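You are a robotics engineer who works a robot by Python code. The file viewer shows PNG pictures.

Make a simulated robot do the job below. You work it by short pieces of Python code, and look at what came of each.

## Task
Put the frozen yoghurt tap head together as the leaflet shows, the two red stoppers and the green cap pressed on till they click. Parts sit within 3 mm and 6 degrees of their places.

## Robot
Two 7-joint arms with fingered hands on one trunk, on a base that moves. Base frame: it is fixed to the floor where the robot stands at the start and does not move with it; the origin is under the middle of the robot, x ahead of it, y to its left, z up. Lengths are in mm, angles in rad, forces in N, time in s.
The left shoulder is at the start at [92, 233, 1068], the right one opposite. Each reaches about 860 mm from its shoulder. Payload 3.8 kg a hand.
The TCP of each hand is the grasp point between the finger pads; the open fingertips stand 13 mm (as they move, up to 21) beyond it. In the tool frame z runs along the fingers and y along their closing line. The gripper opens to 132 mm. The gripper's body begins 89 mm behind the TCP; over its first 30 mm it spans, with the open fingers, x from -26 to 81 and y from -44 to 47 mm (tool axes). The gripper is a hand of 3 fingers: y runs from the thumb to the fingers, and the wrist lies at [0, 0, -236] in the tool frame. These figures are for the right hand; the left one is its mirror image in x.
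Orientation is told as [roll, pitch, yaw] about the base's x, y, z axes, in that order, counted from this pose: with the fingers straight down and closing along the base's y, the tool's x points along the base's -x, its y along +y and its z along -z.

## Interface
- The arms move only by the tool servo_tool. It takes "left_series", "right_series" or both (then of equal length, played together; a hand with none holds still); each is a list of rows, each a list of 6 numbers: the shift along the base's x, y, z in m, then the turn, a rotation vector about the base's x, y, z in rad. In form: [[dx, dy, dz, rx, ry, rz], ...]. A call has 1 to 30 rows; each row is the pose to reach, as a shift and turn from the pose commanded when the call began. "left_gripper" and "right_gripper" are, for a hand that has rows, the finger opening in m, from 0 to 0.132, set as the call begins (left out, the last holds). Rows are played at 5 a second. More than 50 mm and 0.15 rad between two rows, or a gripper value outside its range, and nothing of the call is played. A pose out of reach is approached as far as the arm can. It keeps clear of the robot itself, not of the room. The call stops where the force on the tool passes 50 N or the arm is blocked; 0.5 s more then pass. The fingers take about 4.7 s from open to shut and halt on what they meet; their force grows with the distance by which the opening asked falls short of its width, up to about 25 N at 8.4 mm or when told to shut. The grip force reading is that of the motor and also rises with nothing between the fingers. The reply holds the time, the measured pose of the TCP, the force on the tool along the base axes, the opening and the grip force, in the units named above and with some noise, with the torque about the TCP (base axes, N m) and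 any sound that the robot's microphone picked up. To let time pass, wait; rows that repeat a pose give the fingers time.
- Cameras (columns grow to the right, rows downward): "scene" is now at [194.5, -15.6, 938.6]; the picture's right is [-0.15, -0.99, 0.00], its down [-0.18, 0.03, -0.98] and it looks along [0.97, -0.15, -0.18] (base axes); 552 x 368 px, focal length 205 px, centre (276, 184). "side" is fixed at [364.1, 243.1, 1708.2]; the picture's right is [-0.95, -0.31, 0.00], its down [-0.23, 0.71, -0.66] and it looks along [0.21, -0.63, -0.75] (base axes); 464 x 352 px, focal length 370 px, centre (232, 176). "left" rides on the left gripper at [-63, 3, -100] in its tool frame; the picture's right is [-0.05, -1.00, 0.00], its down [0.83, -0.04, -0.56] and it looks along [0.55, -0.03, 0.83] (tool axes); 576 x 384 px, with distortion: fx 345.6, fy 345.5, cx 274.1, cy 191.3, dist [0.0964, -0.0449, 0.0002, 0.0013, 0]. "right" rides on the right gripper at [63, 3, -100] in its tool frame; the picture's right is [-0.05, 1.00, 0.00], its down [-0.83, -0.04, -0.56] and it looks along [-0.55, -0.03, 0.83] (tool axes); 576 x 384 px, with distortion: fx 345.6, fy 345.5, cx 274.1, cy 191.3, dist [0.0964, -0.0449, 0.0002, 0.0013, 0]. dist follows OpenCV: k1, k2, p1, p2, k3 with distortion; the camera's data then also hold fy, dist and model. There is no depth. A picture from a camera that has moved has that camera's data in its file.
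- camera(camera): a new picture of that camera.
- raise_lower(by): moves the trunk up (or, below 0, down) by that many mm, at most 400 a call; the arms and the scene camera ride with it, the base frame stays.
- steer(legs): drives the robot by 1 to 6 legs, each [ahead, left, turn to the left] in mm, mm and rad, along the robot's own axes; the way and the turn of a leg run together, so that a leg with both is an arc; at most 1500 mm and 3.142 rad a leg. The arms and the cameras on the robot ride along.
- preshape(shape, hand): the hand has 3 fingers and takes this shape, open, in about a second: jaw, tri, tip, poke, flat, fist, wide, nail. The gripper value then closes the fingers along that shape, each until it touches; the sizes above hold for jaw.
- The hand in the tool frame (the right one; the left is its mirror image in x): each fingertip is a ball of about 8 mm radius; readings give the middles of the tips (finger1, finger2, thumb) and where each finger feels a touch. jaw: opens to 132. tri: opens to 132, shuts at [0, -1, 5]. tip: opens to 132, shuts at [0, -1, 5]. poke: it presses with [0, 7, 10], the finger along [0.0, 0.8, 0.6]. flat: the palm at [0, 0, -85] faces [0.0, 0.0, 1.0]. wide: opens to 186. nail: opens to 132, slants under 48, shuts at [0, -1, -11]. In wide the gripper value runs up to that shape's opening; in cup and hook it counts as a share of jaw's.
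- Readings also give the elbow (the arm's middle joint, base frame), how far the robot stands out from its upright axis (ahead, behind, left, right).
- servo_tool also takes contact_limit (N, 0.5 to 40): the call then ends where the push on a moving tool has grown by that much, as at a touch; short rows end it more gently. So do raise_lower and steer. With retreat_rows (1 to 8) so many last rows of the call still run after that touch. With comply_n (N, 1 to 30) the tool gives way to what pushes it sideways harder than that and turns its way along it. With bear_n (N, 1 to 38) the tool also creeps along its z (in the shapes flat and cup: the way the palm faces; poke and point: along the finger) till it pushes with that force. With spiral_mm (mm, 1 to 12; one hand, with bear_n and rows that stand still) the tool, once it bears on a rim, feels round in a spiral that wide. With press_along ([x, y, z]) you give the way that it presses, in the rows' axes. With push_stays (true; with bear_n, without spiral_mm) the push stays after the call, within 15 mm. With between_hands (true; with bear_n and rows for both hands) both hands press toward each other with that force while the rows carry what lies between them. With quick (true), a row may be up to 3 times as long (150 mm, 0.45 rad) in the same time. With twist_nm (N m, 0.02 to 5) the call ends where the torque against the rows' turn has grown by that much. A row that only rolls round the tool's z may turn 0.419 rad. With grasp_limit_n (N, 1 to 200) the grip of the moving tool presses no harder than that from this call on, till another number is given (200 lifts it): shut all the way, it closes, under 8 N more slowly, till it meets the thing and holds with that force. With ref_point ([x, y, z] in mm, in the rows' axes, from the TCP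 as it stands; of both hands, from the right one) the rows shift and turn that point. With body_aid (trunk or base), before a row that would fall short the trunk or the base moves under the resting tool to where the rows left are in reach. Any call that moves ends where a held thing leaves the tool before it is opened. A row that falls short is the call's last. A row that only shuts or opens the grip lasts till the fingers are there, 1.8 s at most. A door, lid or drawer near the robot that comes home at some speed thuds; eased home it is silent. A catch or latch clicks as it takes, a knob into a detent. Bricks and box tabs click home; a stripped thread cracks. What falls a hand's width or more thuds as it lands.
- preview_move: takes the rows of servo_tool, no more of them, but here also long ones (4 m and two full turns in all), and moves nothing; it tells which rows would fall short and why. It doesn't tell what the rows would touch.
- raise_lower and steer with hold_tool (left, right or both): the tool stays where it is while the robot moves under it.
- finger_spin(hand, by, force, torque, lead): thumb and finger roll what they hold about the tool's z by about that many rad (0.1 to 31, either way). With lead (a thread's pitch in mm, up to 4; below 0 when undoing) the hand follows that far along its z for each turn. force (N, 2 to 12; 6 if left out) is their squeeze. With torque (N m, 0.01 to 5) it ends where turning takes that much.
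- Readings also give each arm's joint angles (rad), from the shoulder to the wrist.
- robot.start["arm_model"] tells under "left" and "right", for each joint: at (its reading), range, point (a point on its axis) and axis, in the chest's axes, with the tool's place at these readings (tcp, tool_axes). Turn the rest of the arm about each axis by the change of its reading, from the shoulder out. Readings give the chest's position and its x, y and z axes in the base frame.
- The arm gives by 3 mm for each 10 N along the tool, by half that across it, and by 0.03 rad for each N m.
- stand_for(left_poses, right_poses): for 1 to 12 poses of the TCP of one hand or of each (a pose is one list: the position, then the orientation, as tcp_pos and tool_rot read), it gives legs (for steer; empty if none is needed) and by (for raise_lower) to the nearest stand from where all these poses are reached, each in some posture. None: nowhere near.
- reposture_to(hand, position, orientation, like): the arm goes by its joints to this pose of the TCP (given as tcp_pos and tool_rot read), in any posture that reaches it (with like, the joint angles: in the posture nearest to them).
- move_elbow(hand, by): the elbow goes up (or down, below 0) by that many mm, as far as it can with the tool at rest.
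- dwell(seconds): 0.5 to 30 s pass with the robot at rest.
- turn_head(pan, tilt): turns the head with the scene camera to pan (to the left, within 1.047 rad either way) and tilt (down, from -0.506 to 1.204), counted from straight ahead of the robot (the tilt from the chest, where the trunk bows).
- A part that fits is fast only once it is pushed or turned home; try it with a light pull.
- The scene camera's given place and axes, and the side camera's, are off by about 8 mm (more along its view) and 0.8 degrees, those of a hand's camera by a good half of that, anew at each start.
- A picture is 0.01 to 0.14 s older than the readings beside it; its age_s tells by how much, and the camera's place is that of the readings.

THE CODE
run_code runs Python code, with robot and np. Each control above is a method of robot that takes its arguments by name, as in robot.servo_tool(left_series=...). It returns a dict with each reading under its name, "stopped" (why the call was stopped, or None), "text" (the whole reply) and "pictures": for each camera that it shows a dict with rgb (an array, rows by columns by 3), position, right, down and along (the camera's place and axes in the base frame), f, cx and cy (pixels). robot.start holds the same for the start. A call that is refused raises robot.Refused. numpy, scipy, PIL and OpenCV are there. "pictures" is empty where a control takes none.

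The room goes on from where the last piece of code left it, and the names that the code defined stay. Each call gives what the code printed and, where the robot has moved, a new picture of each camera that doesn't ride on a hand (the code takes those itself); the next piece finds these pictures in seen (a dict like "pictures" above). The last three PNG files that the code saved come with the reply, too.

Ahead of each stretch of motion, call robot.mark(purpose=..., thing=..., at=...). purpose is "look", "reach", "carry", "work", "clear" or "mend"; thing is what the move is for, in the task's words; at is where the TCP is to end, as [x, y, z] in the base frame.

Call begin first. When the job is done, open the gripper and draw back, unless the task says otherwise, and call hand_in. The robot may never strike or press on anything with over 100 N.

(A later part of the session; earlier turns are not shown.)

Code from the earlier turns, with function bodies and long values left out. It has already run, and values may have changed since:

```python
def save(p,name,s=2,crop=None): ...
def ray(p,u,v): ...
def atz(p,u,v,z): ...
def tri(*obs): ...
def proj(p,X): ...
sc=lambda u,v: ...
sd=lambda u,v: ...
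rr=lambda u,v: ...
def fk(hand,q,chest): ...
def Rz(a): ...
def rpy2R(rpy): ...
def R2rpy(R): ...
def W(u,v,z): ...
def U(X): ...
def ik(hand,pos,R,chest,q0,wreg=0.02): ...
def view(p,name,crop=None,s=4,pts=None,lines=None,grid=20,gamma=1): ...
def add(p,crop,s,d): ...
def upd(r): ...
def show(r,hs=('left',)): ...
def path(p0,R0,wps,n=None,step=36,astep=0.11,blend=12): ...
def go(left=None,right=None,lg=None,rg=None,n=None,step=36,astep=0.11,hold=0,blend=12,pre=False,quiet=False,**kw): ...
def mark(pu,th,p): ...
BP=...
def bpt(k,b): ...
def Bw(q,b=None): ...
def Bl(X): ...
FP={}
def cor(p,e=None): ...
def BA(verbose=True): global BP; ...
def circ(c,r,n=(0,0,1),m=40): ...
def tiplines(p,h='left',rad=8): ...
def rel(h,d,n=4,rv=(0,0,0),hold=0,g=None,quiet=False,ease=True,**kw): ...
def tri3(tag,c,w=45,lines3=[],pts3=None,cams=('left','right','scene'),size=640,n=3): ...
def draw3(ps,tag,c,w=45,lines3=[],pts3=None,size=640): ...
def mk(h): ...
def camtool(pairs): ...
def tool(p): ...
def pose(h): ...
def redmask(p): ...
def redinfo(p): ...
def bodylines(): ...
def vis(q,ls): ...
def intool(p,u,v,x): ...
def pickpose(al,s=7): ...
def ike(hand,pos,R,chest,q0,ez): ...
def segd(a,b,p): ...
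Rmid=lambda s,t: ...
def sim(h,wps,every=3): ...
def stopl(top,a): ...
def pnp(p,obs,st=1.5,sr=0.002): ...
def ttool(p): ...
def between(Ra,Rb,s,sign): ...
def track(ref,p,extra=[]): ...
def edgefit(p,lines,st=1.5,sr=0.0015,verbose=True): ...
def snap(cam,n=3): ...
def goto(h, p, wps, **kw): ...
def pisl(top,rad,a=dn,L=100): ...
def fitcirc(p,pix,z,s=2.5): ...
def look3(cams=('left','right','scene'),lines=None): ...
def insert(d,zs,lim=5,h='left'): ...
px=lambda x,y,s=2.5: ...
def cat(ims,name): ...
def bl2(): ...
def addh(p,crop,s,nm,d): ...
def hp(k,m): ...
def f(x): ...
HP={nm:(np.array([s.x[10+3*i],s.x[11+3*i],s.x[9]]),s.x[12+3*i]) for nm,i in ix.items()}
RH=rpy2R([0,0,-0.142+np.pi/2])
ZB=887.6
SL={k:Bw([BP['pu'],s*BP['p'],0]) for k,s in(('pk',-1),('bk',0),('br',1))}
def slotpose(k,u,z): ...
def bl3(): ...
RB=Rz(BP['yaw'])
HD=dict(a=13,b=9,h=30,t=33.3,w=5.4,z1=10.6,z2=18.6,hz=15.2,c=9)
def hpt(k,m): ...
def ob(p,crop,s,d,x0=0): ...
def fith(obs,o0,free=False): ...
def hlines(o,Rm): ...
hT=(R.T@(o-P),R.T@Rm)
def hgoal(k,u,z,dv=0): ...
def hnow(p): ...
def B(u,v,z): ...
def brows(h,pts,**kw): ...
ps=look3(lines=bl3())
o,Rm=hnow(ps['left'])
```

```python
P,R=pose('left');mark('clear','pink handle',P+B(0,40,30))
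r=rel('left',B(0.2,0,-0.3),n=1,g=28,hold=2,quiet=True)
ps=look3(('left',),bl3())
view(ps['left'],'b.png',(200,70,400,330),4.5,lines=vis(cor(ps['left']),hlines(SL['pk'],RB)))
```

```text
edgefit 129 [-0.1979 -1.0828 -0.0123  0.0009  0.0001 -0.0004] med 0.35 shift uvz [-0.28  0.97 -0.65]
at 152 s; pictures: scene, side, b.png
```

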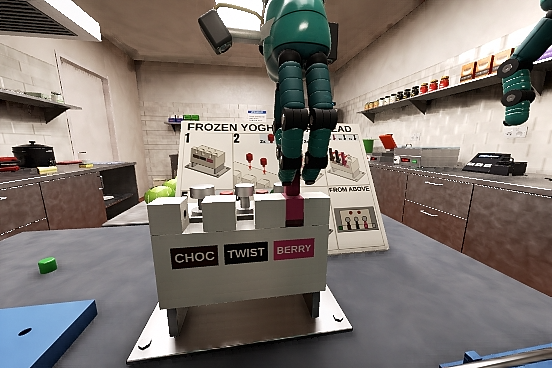

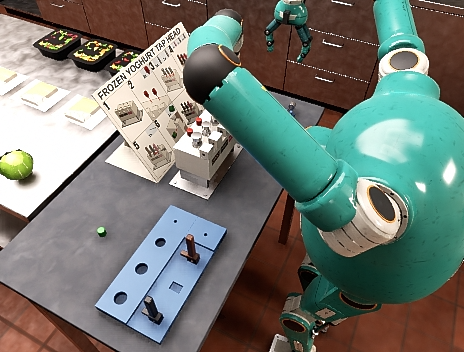

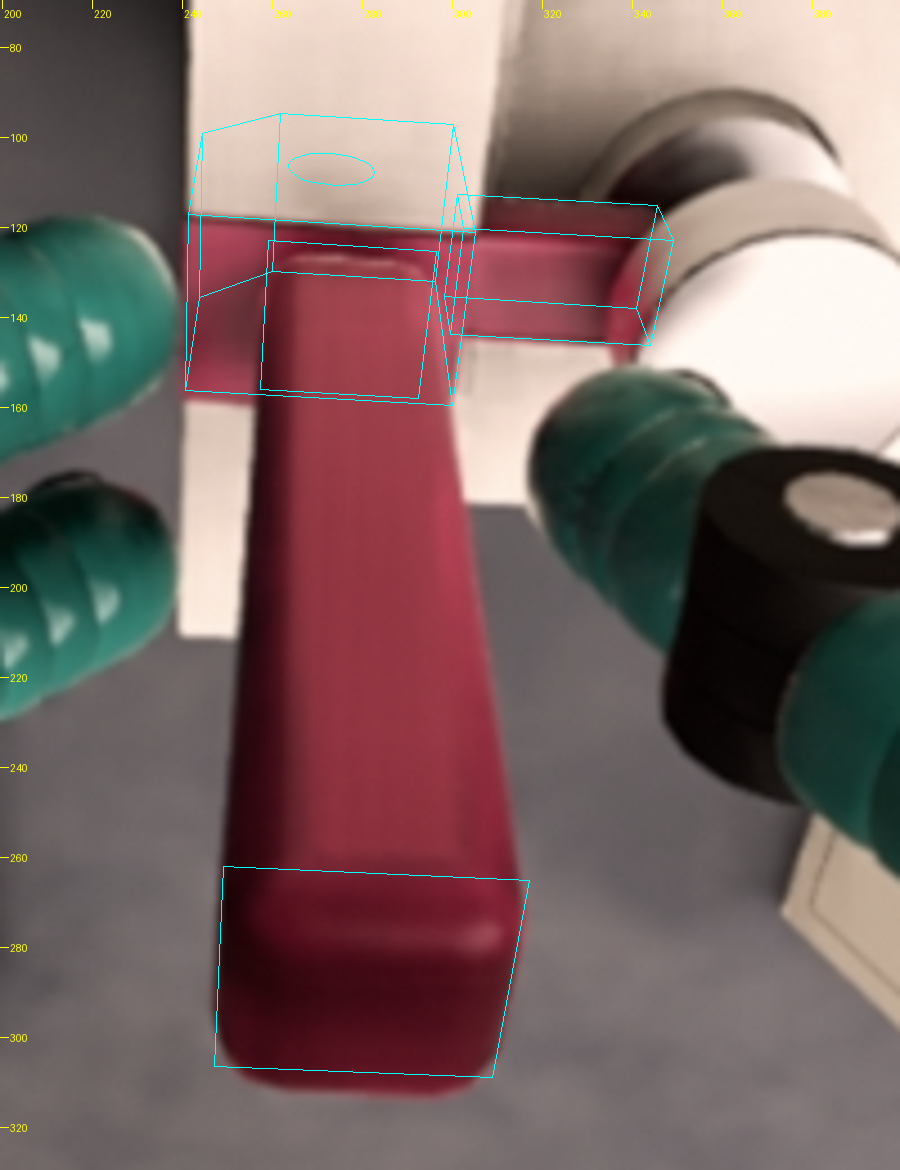

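```python
def reach_handle(k,name):
    P,R=pose('left');ho=np.r_[HP[k][0][:2],ZB];bar=ho+B(1.7,0.2,0);g=bar-RH@np.array([0,1.0,0]);g[2]=949
    mark('reach',name,g)
    r=go([(P+B(0,45,20),R),(W(655,-250,1090),RH),(g+W(5,-45,108),RH),(g+[0,0,70],RH),(g,RH)],blend=12,hold=1)
    p=snap('left');q=cor(p)
    view(p,'a.png',None,2.5,lines=vis(q,hlines(ho,Rz(-.143))),pts=proj(q,[FP[k] for k in('trFR','trFI','trI','trBR')]));P,R=tool(p);print(R.T@(np.r_[bar[:2],944]-P),R.T@(ho-P))
    return p
L36=reach_handle('bk','black handle')
```

```text
t 156.7 stopped: None
left uvz [600.  103.8 948. ] rot [-0.001, -0.005, 1.435] F [ 1.  -0.1  0.6] M [-0.02 -0.01  0.02] w 26.9 gf 0.1 tips [[-12.2, 21.7, 6.8], [12.4, 21.6, 5.5], [-0.2, -23.5, 4.5]] q [1.934, 1.868, -2.066, 2.072, -1.429, 1.196, 0.487]
  | left joints allow a turn about the tool's z of: [3.491, -2.443]
[ 0.27820663 -0.29675417  5.4146757 ] [ 0.63647928  1.32935314 61.81607121]
at 157 s; pictures: scene, side, a.png
```

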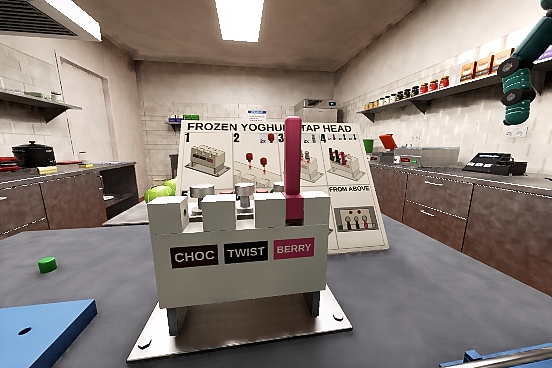

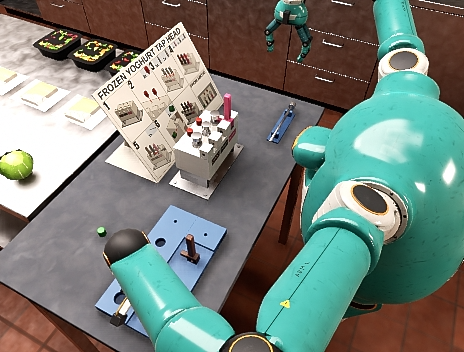

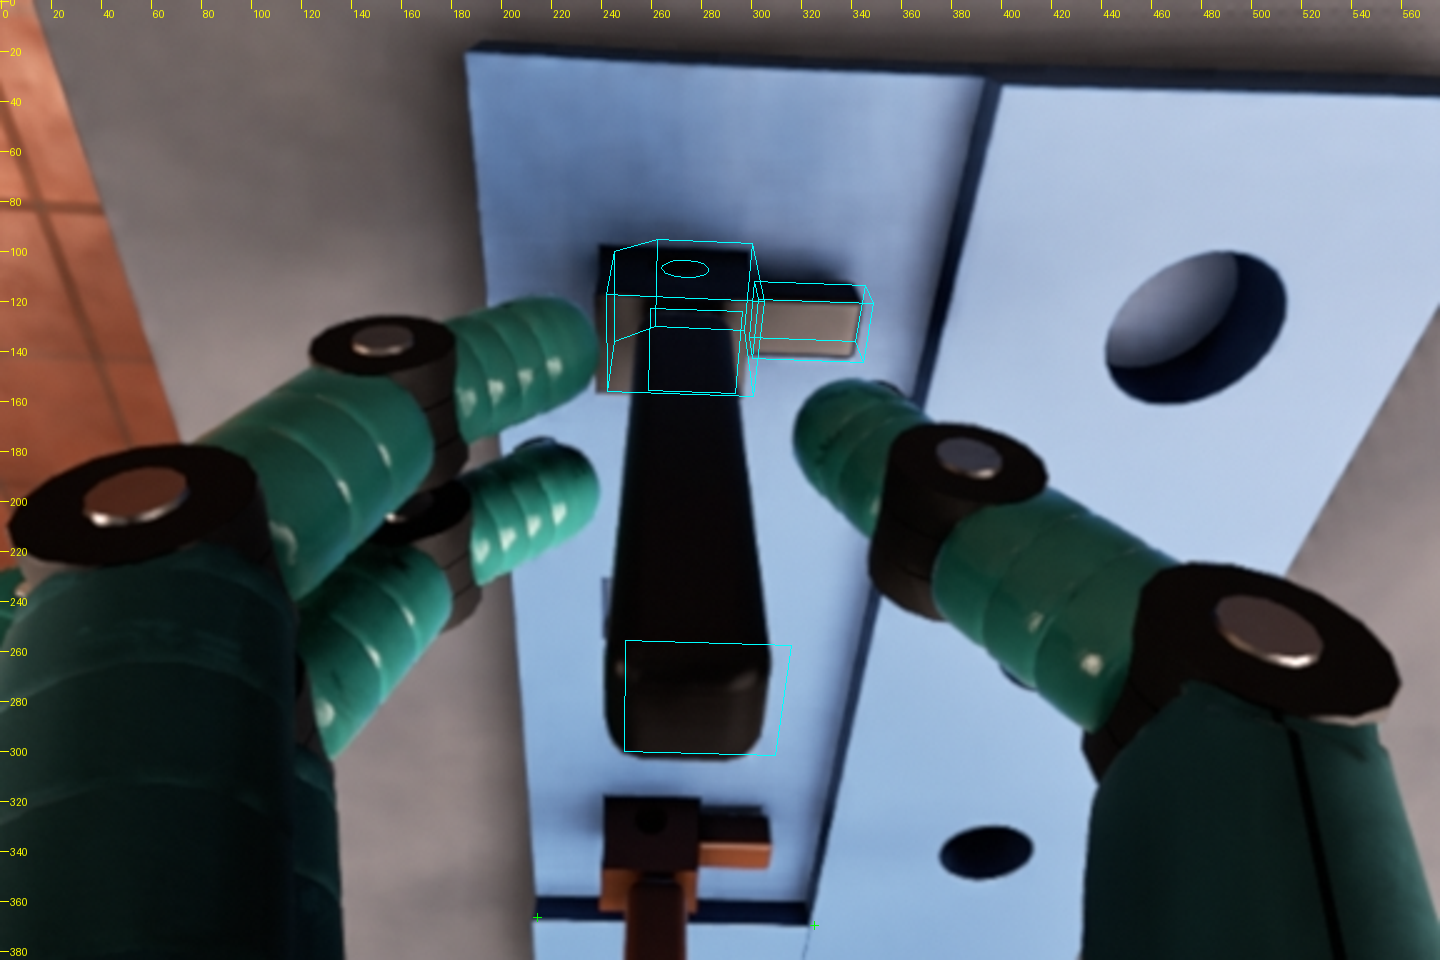

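```python
r=rel('left',W(-1.0,0,0),n=1,g=0,hold=6,grasp_limit_n=7)
L37=snap('left');a=view(L37,'a.png',(190,70,370,320),4,gamma=.6)
mark('carry','black handle',SL['bk']+[0,0,61])
r=rel('left',[0,0,5],n=2,hold=1)
L38=snap('left');P,R=tool(L38);b=view(L38,'a.png',(190,70,370,320),4,gamma=.6,lines=vis(cor(L38),hlines(P+R@hT[0],R@hT[1])));cat([a,b],'a.png')
```

```text
t 158.2 stopped: None
left uvz [599.8 103.8 947.9] rot [-0.001, -0.005, 1.435] F [0.2 0.3 0.2] M [-0.    0.01 -0.02] w 10.7 gf 7.4 tips [[-11.7, 13.1, 4.8], [12.2, 12.9, 4.1], [1.1, -15.4, 4.2]] q [1.934, 1.868, -2.066, 2.072, -1.429, 1.197, 0.487]
  | left_mean force: [-0.11, 0.22, 0.22]
  | left_touch: [[-7.8, 8.1, 5.7], [7.9, 9.2, 4.8], [0.0, -7.8, 3.8]]
  | right_mean force: [0.06, 0.01, -0.11]
  | left joints allow a turn about the tool's z of: [3.491, -2.443]
t 158.9 stopped: None
left uvz [599.2 104.5 952.2] rot [-0.001, -0.005, 1.435] F [-0.2  0.5 -0.5] M [0.01 0.02 0.02] w 10.7 gf 7.3 tips [[-11.7, 13.1, 4.8], [12.2, 12.9, 4.1], [1.1, -15.4, 4.2]] q [1.941, 1.878, -2.058, 2.075, -1.424, 1.213, 0.483]
  | left_touch: [[-7.5, 8.1, 5.6], [8.0, 7.8, 5.0], [0.5, -7.9, 3.9]]
  | left joints allow a turn about the tool's z of: [3.491, -2.443]
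at 159 s; pictures: scene, side, a.png
```

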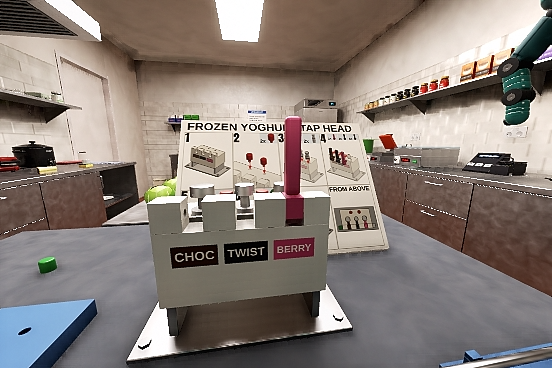

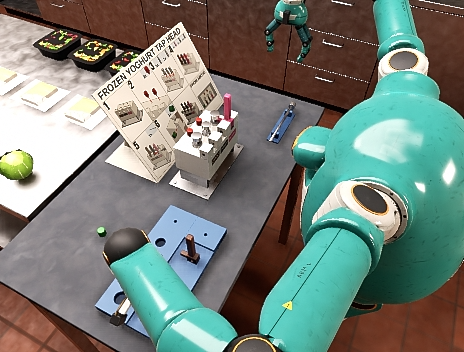

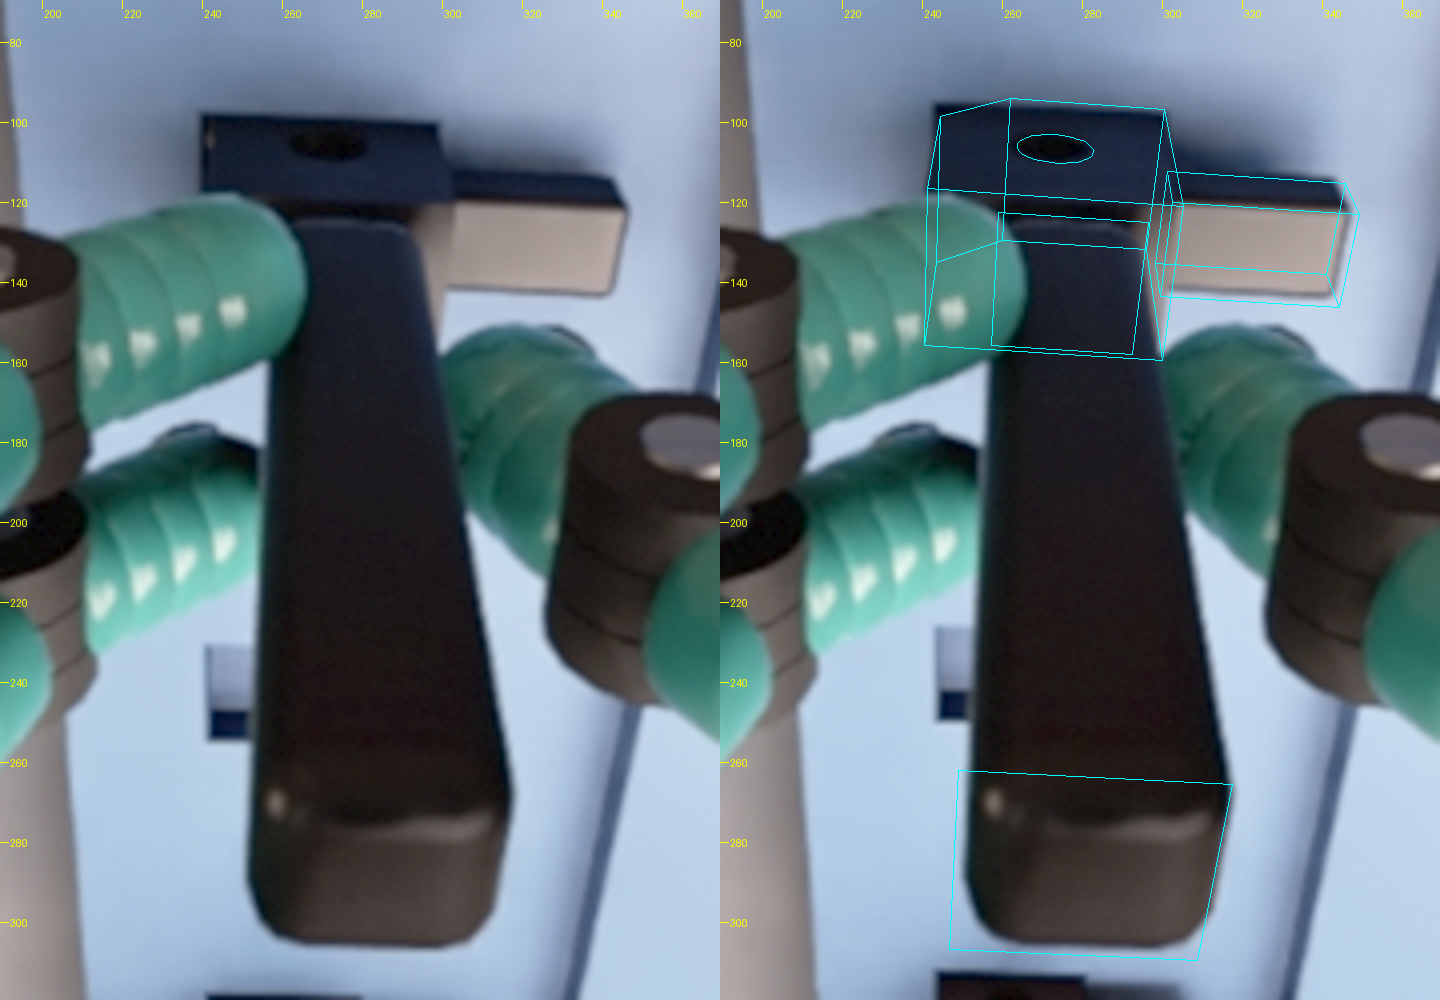

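```python
def carry_handle(k):
    P,R=pose('left');Rt=rpy2R([0,0,BP['yaw']+np.pi/2+0.012]);t=slotpose(k,-76,2.5)-Rt@hT[0]
    r=go([(P+[0,0,35],RH),(P+W(5,-12,128),RH),(W(618,-215,1088),RH),(t+B(-26,12,5),Rt),(t+B(-18,0,1),Rt),(t,Rt)],step=28,blend=8,hold=1)
    ps=look3(('left','scene'),lines=bl3());o,Rm=hnow(ps['left'])
    view(ps['left'],'a.png',(200,70,380,320),5.5,gamma=.6)
    u=proj(cor(ps['scene']),o+[0,0,15])[0].astype(int);cr=(u[0]-30,u[1]-30,u[0]+30,u[1]+30);print(cr)
    view(ps['scene'],'b.png',cr,14,gamma=.55,grid=10)
    draw3(ps,'c.png',slotpose(k,-65,22),35,hlines(o,Rm)+bl3()[:4],size=800)
    return ps,o
ps,o=carry_handle('bk')
```

```text
t 164.1 stopped: None
left uvz [ 652.1 -354.2 1073.2] rot [0.004, 0.003, 1.446] F [ 0.6  0.7 -0.9] M [-0.02  0.01 -0.01] w 11.0 gf 6.8 tips [[-11.5, 13.2, 6.4], [12.2, 12.9, 4.1], [1.1, -15.4, 4.2]] q [2.269, 0.663, -1.742, 1.737, -0.969, 1.241, 1.36]
  | left_touch: [[-8.2, 7.9, 6.3], [6.9, 7.3, 5.0], [-0.5, -7.8, 3.9]]
  | left joints allow a turn about the tool's z of: [4.538, -2.443]
edgefit 132 [ 0.3473  0.3771 -0.5502 -0.0001  0.0014 -0.0001] med 0.28 shift uvz [0.52 0.02 0.67]
track 8 [-0.1574 -0.1197 -0.0325 -0.0004 -0.0006 -0.0001] 0.16
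handle [-75.5    1.58   3.19] [ 0.002  0.005 -0.02 ]
(213, 189, 273, 249)
left crop (217, 56) s 5.195
scene crop (207, 174) s 10.811
at 164 s; pictures: scene, side, a.png, b.png, c.png
```

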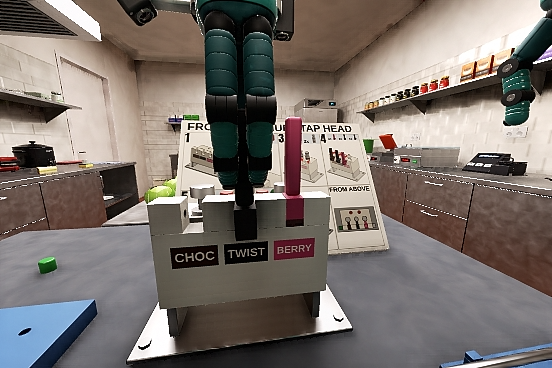

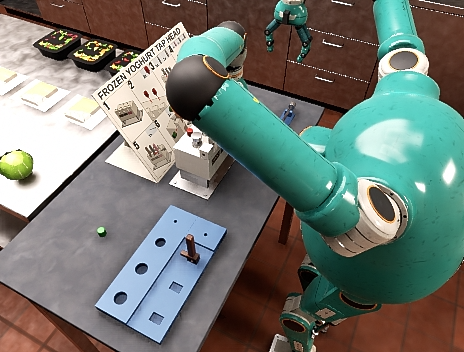

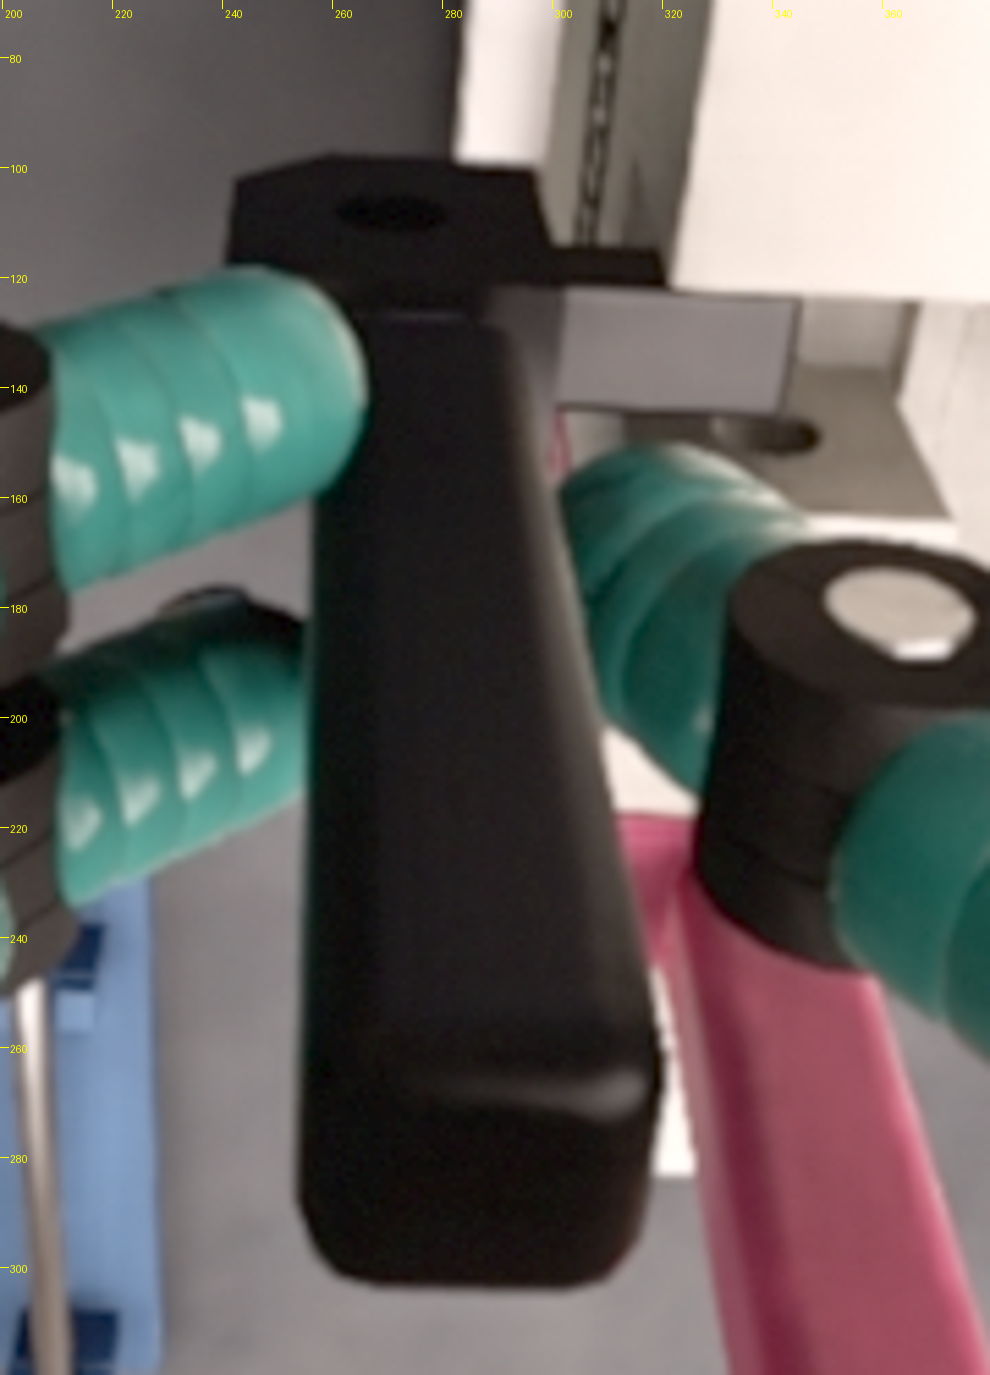

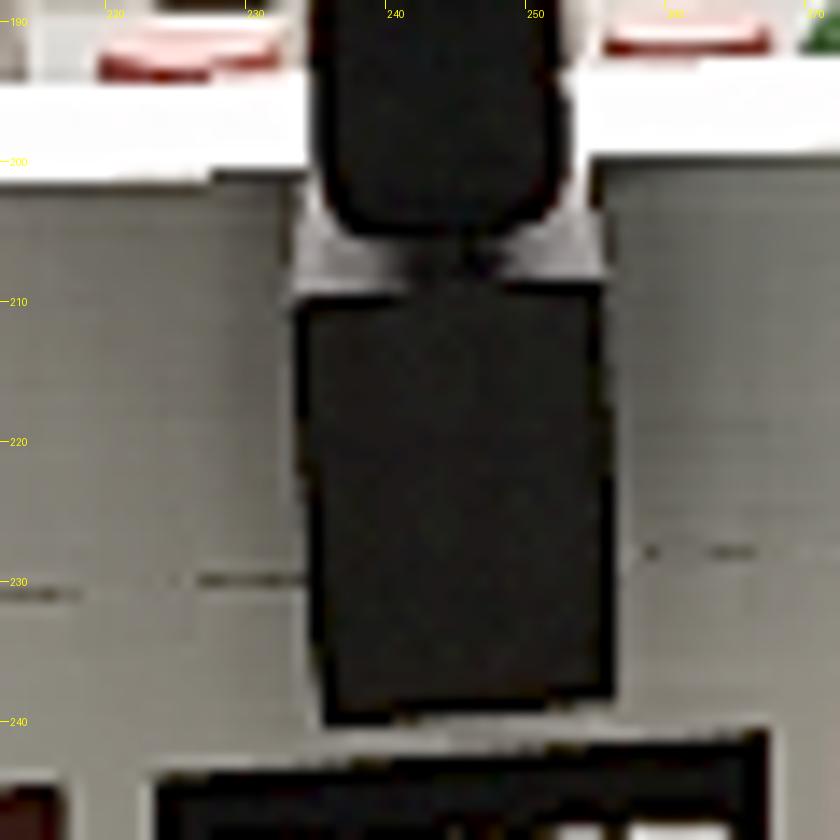

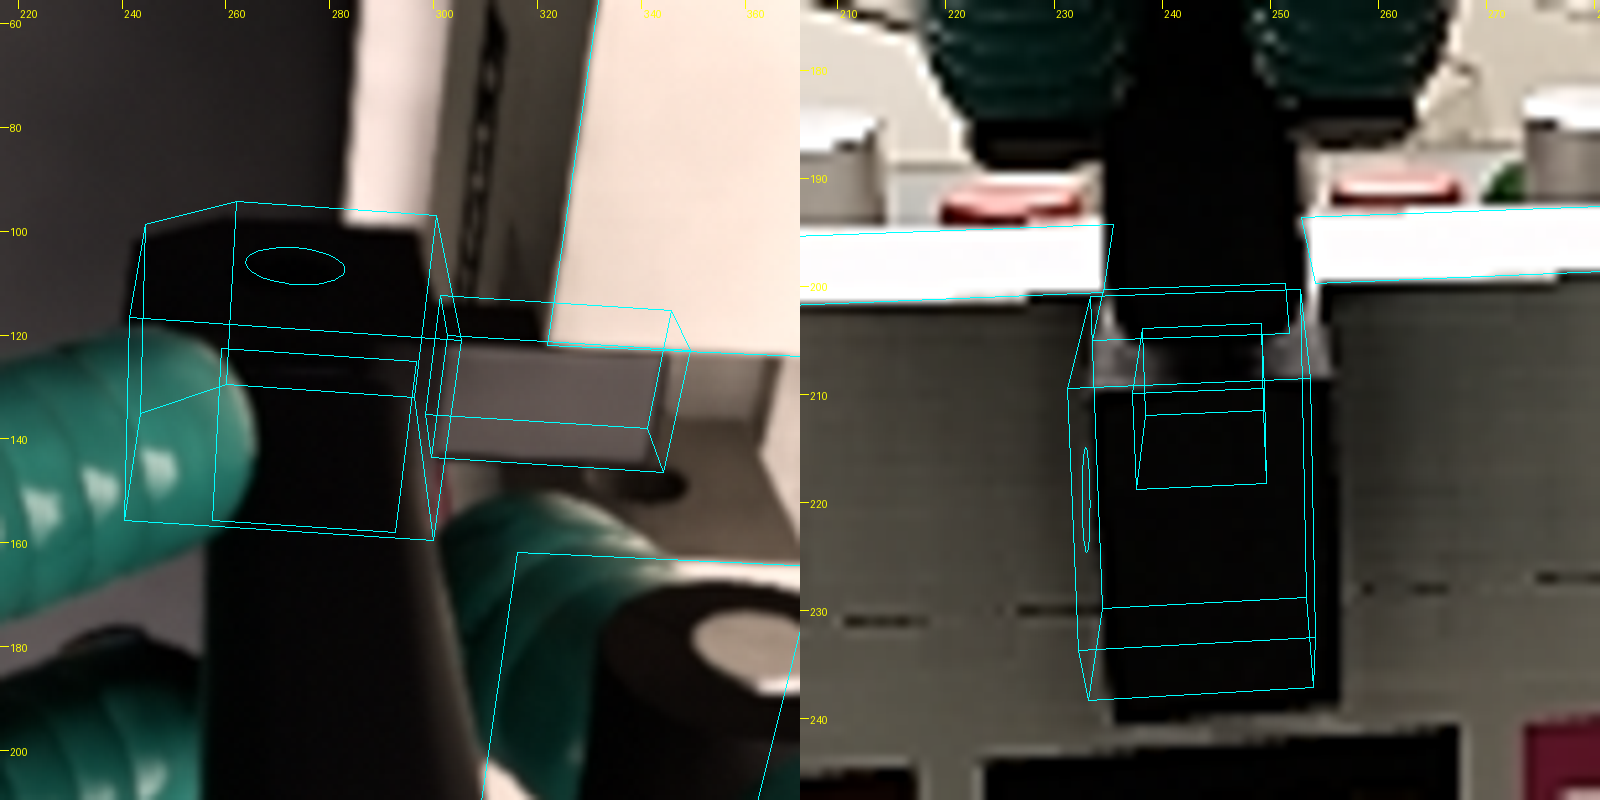

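```python
_hpt=hpt
def hpt(k,m):
    if k=='top': return [2.05,-7.9,107]
    return _hpt(k,m)
L39=ps['left'];P,R=ttool(L39)
obs=ob(L39,(200,70),5.5,dict(tBL=(568,287),bBL=(536,168),cBL=(331,153),cTL=(236,181),hL=(392,212),oTR=(783,414),top=(472,1291)))
obs+=ob(ps['scene'],(213,189),14,dict(tFR=(604,281),tFL=(292,296),cBL=(322,729),cBR=(617,706)))
o,Rm=fith(obs,o);hT=(R.T@(o-P),R.T@Rm)
draw3(ps,'c.png',slotpose('bk',-65,22),35,hlines(o,Rm)+bl3()[:4],size=800)
```

```text
pos [-76.69  -0.32   1.98] rot [-0.0183  0.0301  0.0058] res 0.55
left crop (217, 56) s 5.195
scene crop (207, 174) s 10.811
at 164 s; pictures: c.png
```

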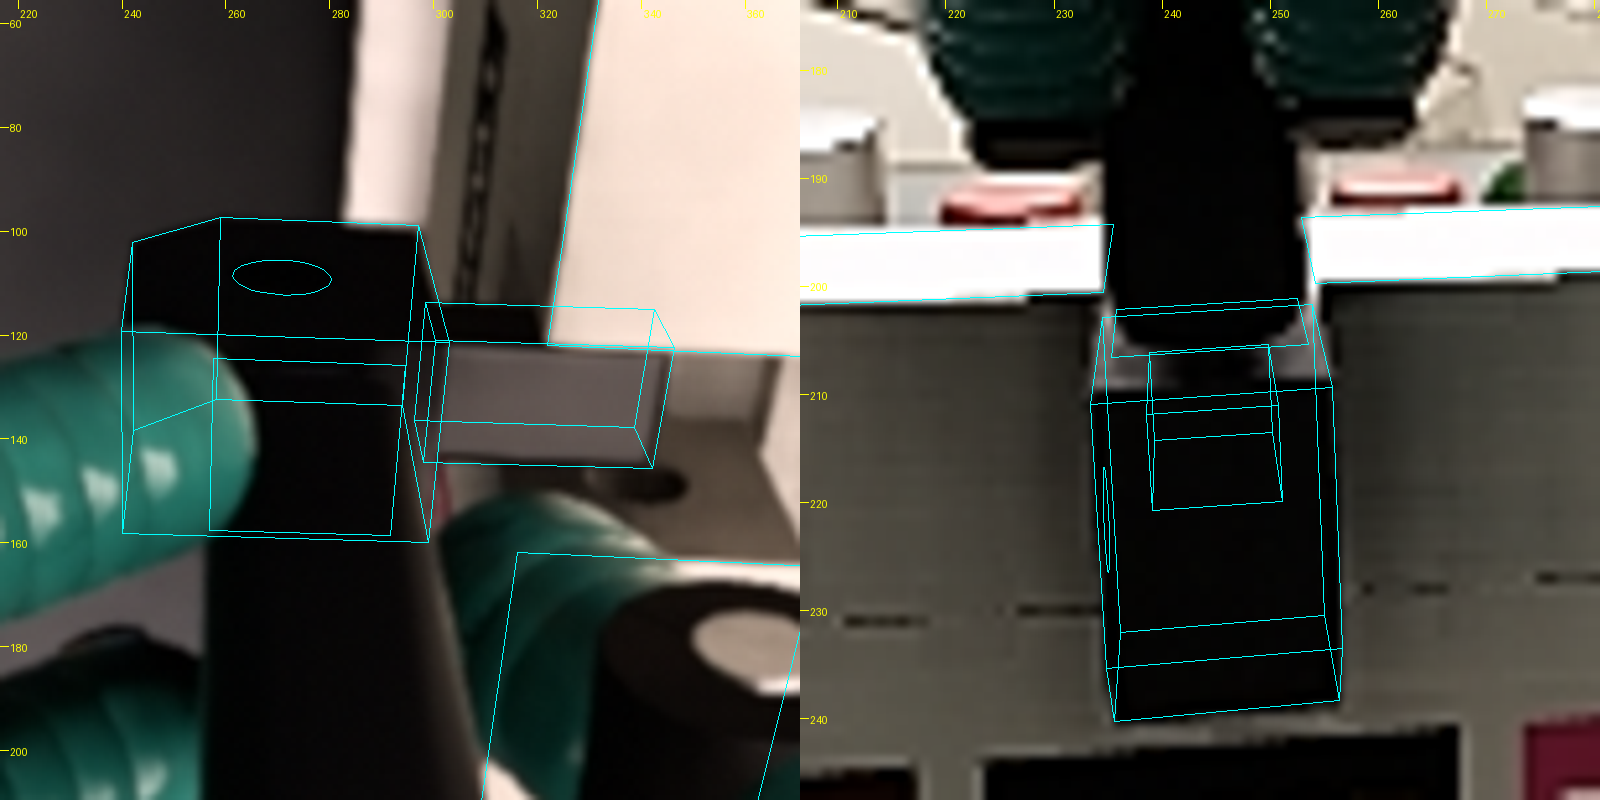

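```python
r=goto('left',L39,[hgoal('bk',-70,1.5)],n=3,hold=1,quiet=True)
ps=look3(('left','scene'),bl3());o,Rm=hnow(ps['left'])
draw3(ps,'a.png',slotpose('bk',-60,22),35,hlines(o,Rm)+bl3()[:4],size=800)
```

```text
edgefit 130 [-0.2018 -0.2596  0.0635  0.0001  0.0003 -0.0002] med 0.25 shift uvz [-0.18  0.18 -0.21]
track 6 [-0.1733 -0.0105  0.1023 -0.0002 -0.0002 -0.    ] 0.16
handle [-69.69  -0.11   1.61] [ 0.003 -0.004 -0.004]
left crop (214, 54) s 5.128
scene crop (208, 173) s 11.111
at 165 s; pictures: scene, side, a.png
```

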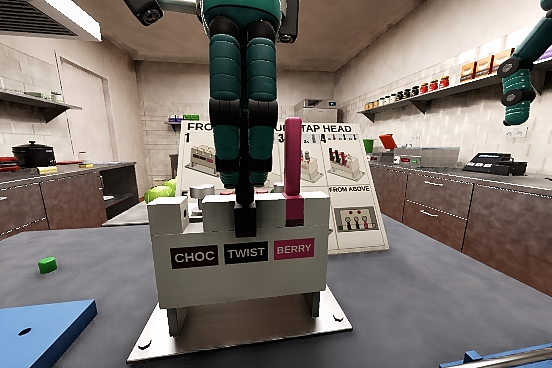

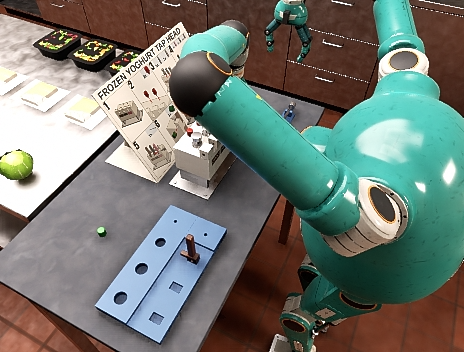

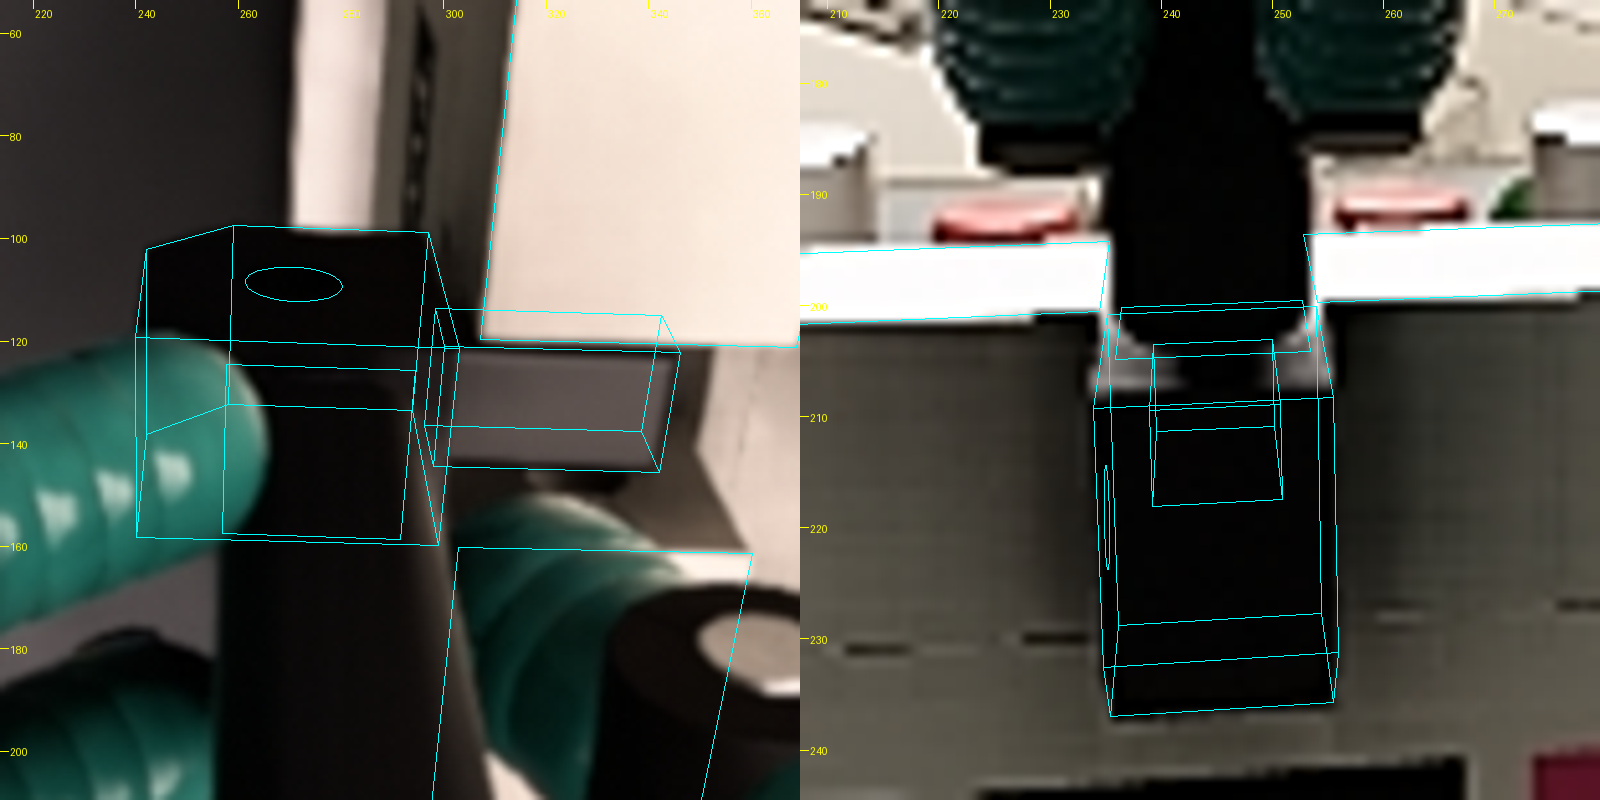

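```python
r=brows('left',[(1,0.1,0),(2.3,0.1,0),(4,0.1,0),(7,0.1,0),(12,0,-.1),(17,0,-.3),(21.5,0,-.5),(24.5,0,-.7),(26.5,0,-.8),(27.8,0,-.9)],contact_limit=1.8)
ps=look3(('left','scene'),lines=bl3());o,Rm=hnow(ps['left'])
draw3(ps,'a.png',slotpose('bk',-42,25),40,hlines(o,Rm)+bl3()[:4])
view(ps['left'],'b.png',(180,50,420,330),4,lines=vis(cor(ps['left']),hlines(SL['bk'],RB)),gamma=.6)
```

```text
t 166.8 stopped: stopped in row 5 (left hand): the force on the tool changed by as much as was asked; the commanded pose now lies on the row's line, as far along as the tool got
left uvz [ 660.9 -353.5 1072.8] rot [-0.029, -0.019, 1.438] F [-0.4  0.  -0.5] M [-0.02  0.06  0.  ] w 10.2 gf 6.8 tips [[-11.5, 13.2, 6.4], [12.1, 13.7, 5.5], [-0.1, -13.4, 3.4]] q [2.278, 0.646, -1.752, 1.719, -0.995, 1.248, 1.36]
  | left_touch: [[-7.3, 9.2, 6.2], [9.0, 8.1, 4.2], [-0.3, -8.0, 3.7]]
  | left joints allow a turn about the tool's z of: [4.538, -2.443]
  | stopped in row 5 (left hand): the force on the tool changed by as much as was asked; the commanded pose now lies on the row's line, as far along as the tool got
edgefit 131 [-0.1675 -1.0075  0.9149 -0.0001  0.0005 -0.0002] med 0.29 shift uvz [-0.09  0.34 -1.31]
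track 7 [-0.1054 -0.08    0.1195 -0.0003 -0.0002  0.0002] 0.17
handle [-66.54   0.15   1.29] [ 0.004 -0.003 -0.003]
left crop (236, 47) s 3.556
scene crop (206, 163) s 8.421
at 167 s; pictures: scene, side, a.png, b.png
```

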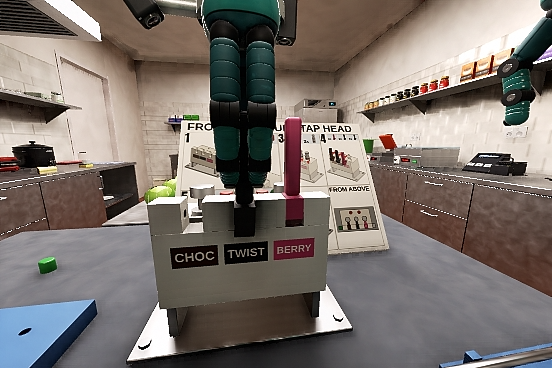

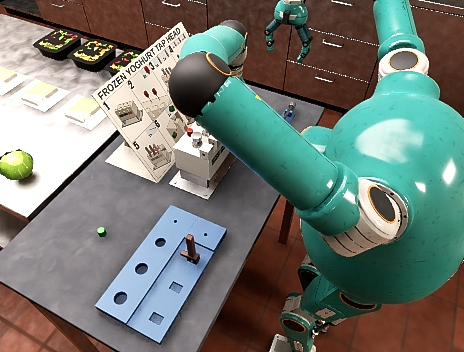

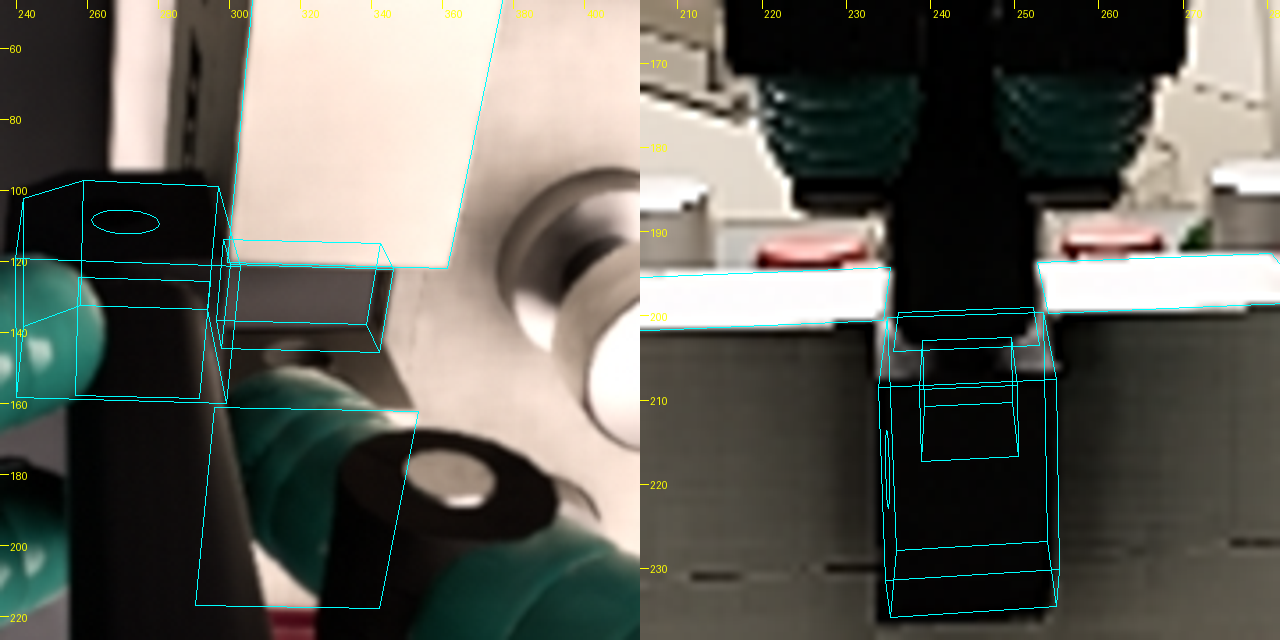

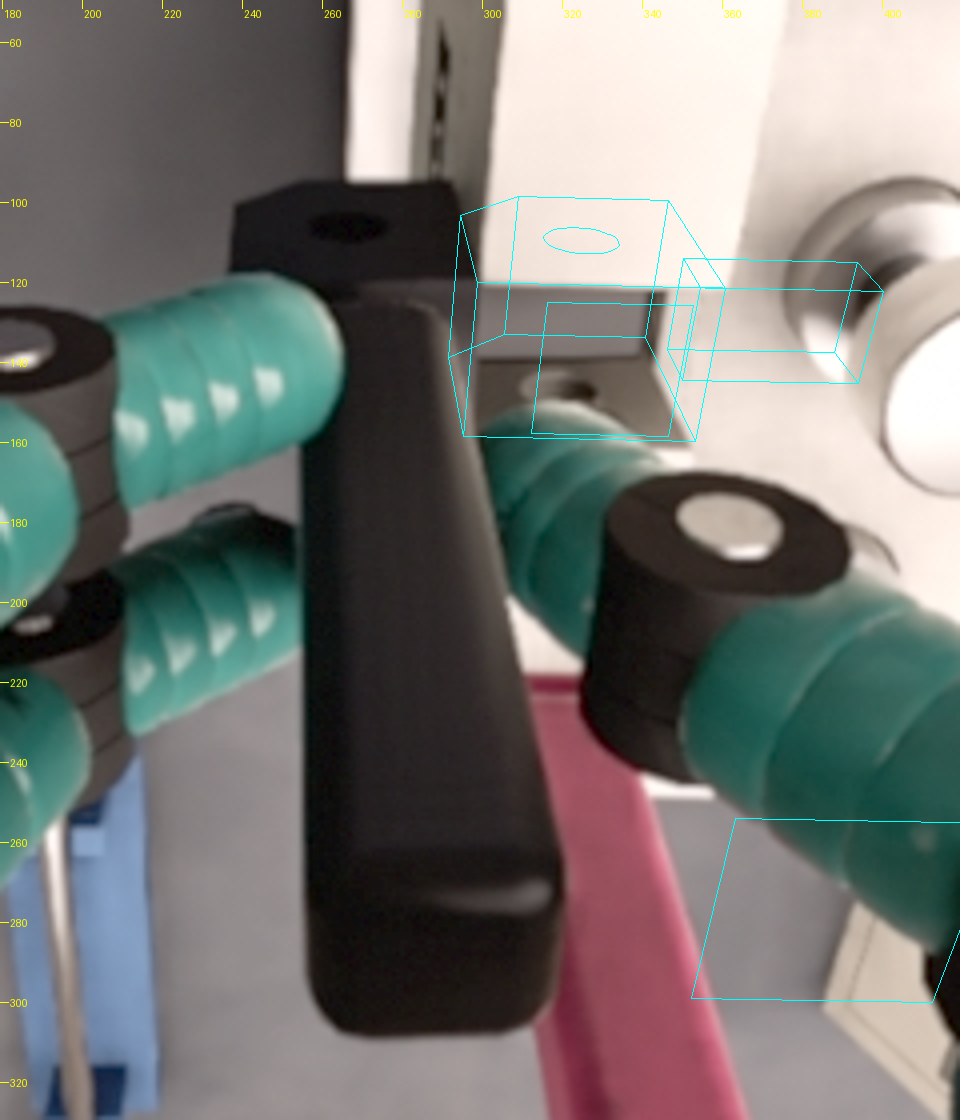

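```python
view(ps['left'],'a.png',(200,70,380,320),5.5,gamma=.6);view(ps['scene'],'b.png',(213,189,273,249),14,gamma=.55,grid=10)
```

```text
at 167 s; pictures: a.png, b.png
```

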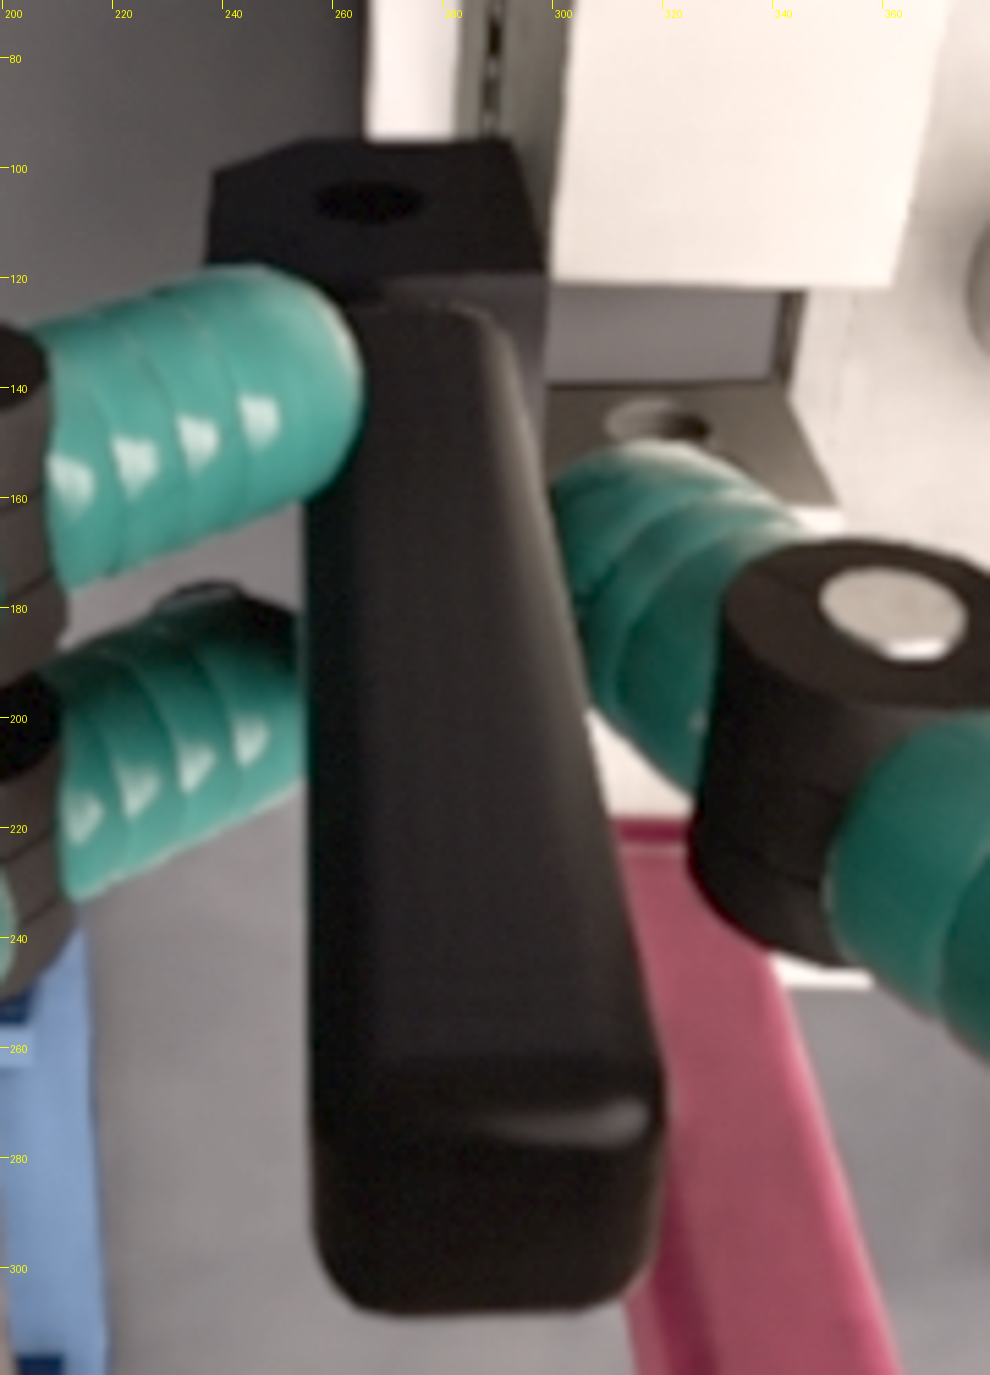

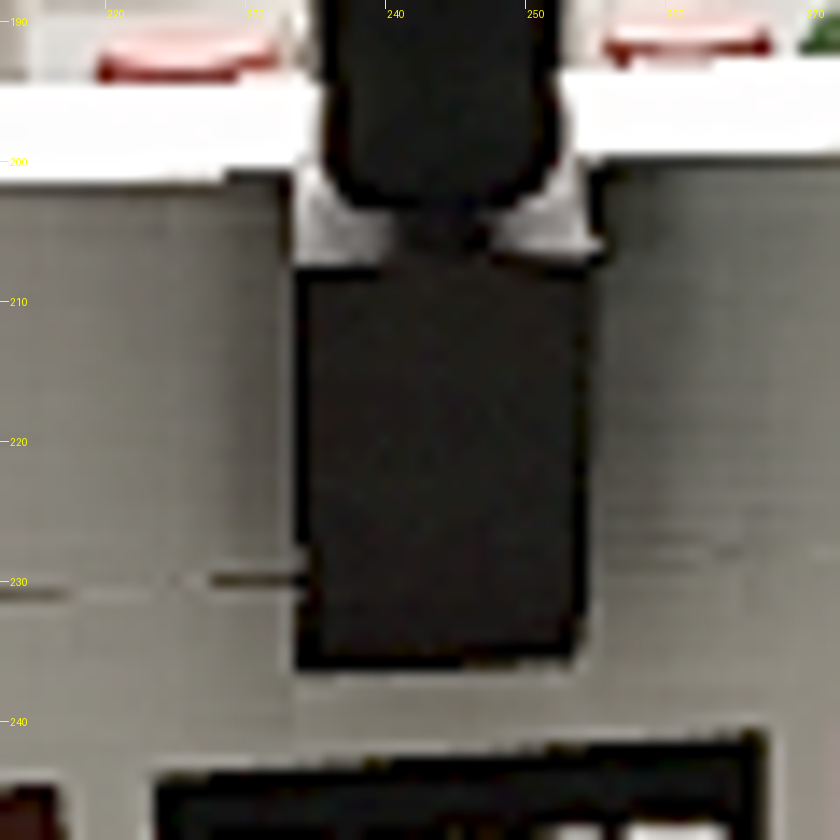

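```python
L40=ps['left'];P,R=ttool(L40);HD['h']=29.3
obs=ob(L40,(200,70),5.5,dict(tBL=(549,273),bBL=(512,137),cBL=(305,137),cTL=(215,171),hL=(369,203),oTR=(778,383),top=(485,1317)))
obs+=ob(ps['scene'],(213,189),14,dict(tFR=(598,258),tFL=(294,265),cBL=(298,671),cBR=(582,660)))
o,Rm=fith(obs,o);hT=(R.T@(o-P),R.T@Rm)
draw3(ps,'c.png',slotpose('bk',-65,22),35,hlines(o,Rm)+bl3()[:4],size=800)
```

```text
pos [-68.11   1.88   1.31] rot [0.043  0.0136 0.0528] res 0.35
left crop (195, 55) s 5.128
scene crop (207, 174) s 10.811
at 167 s; pictures: c.png
```

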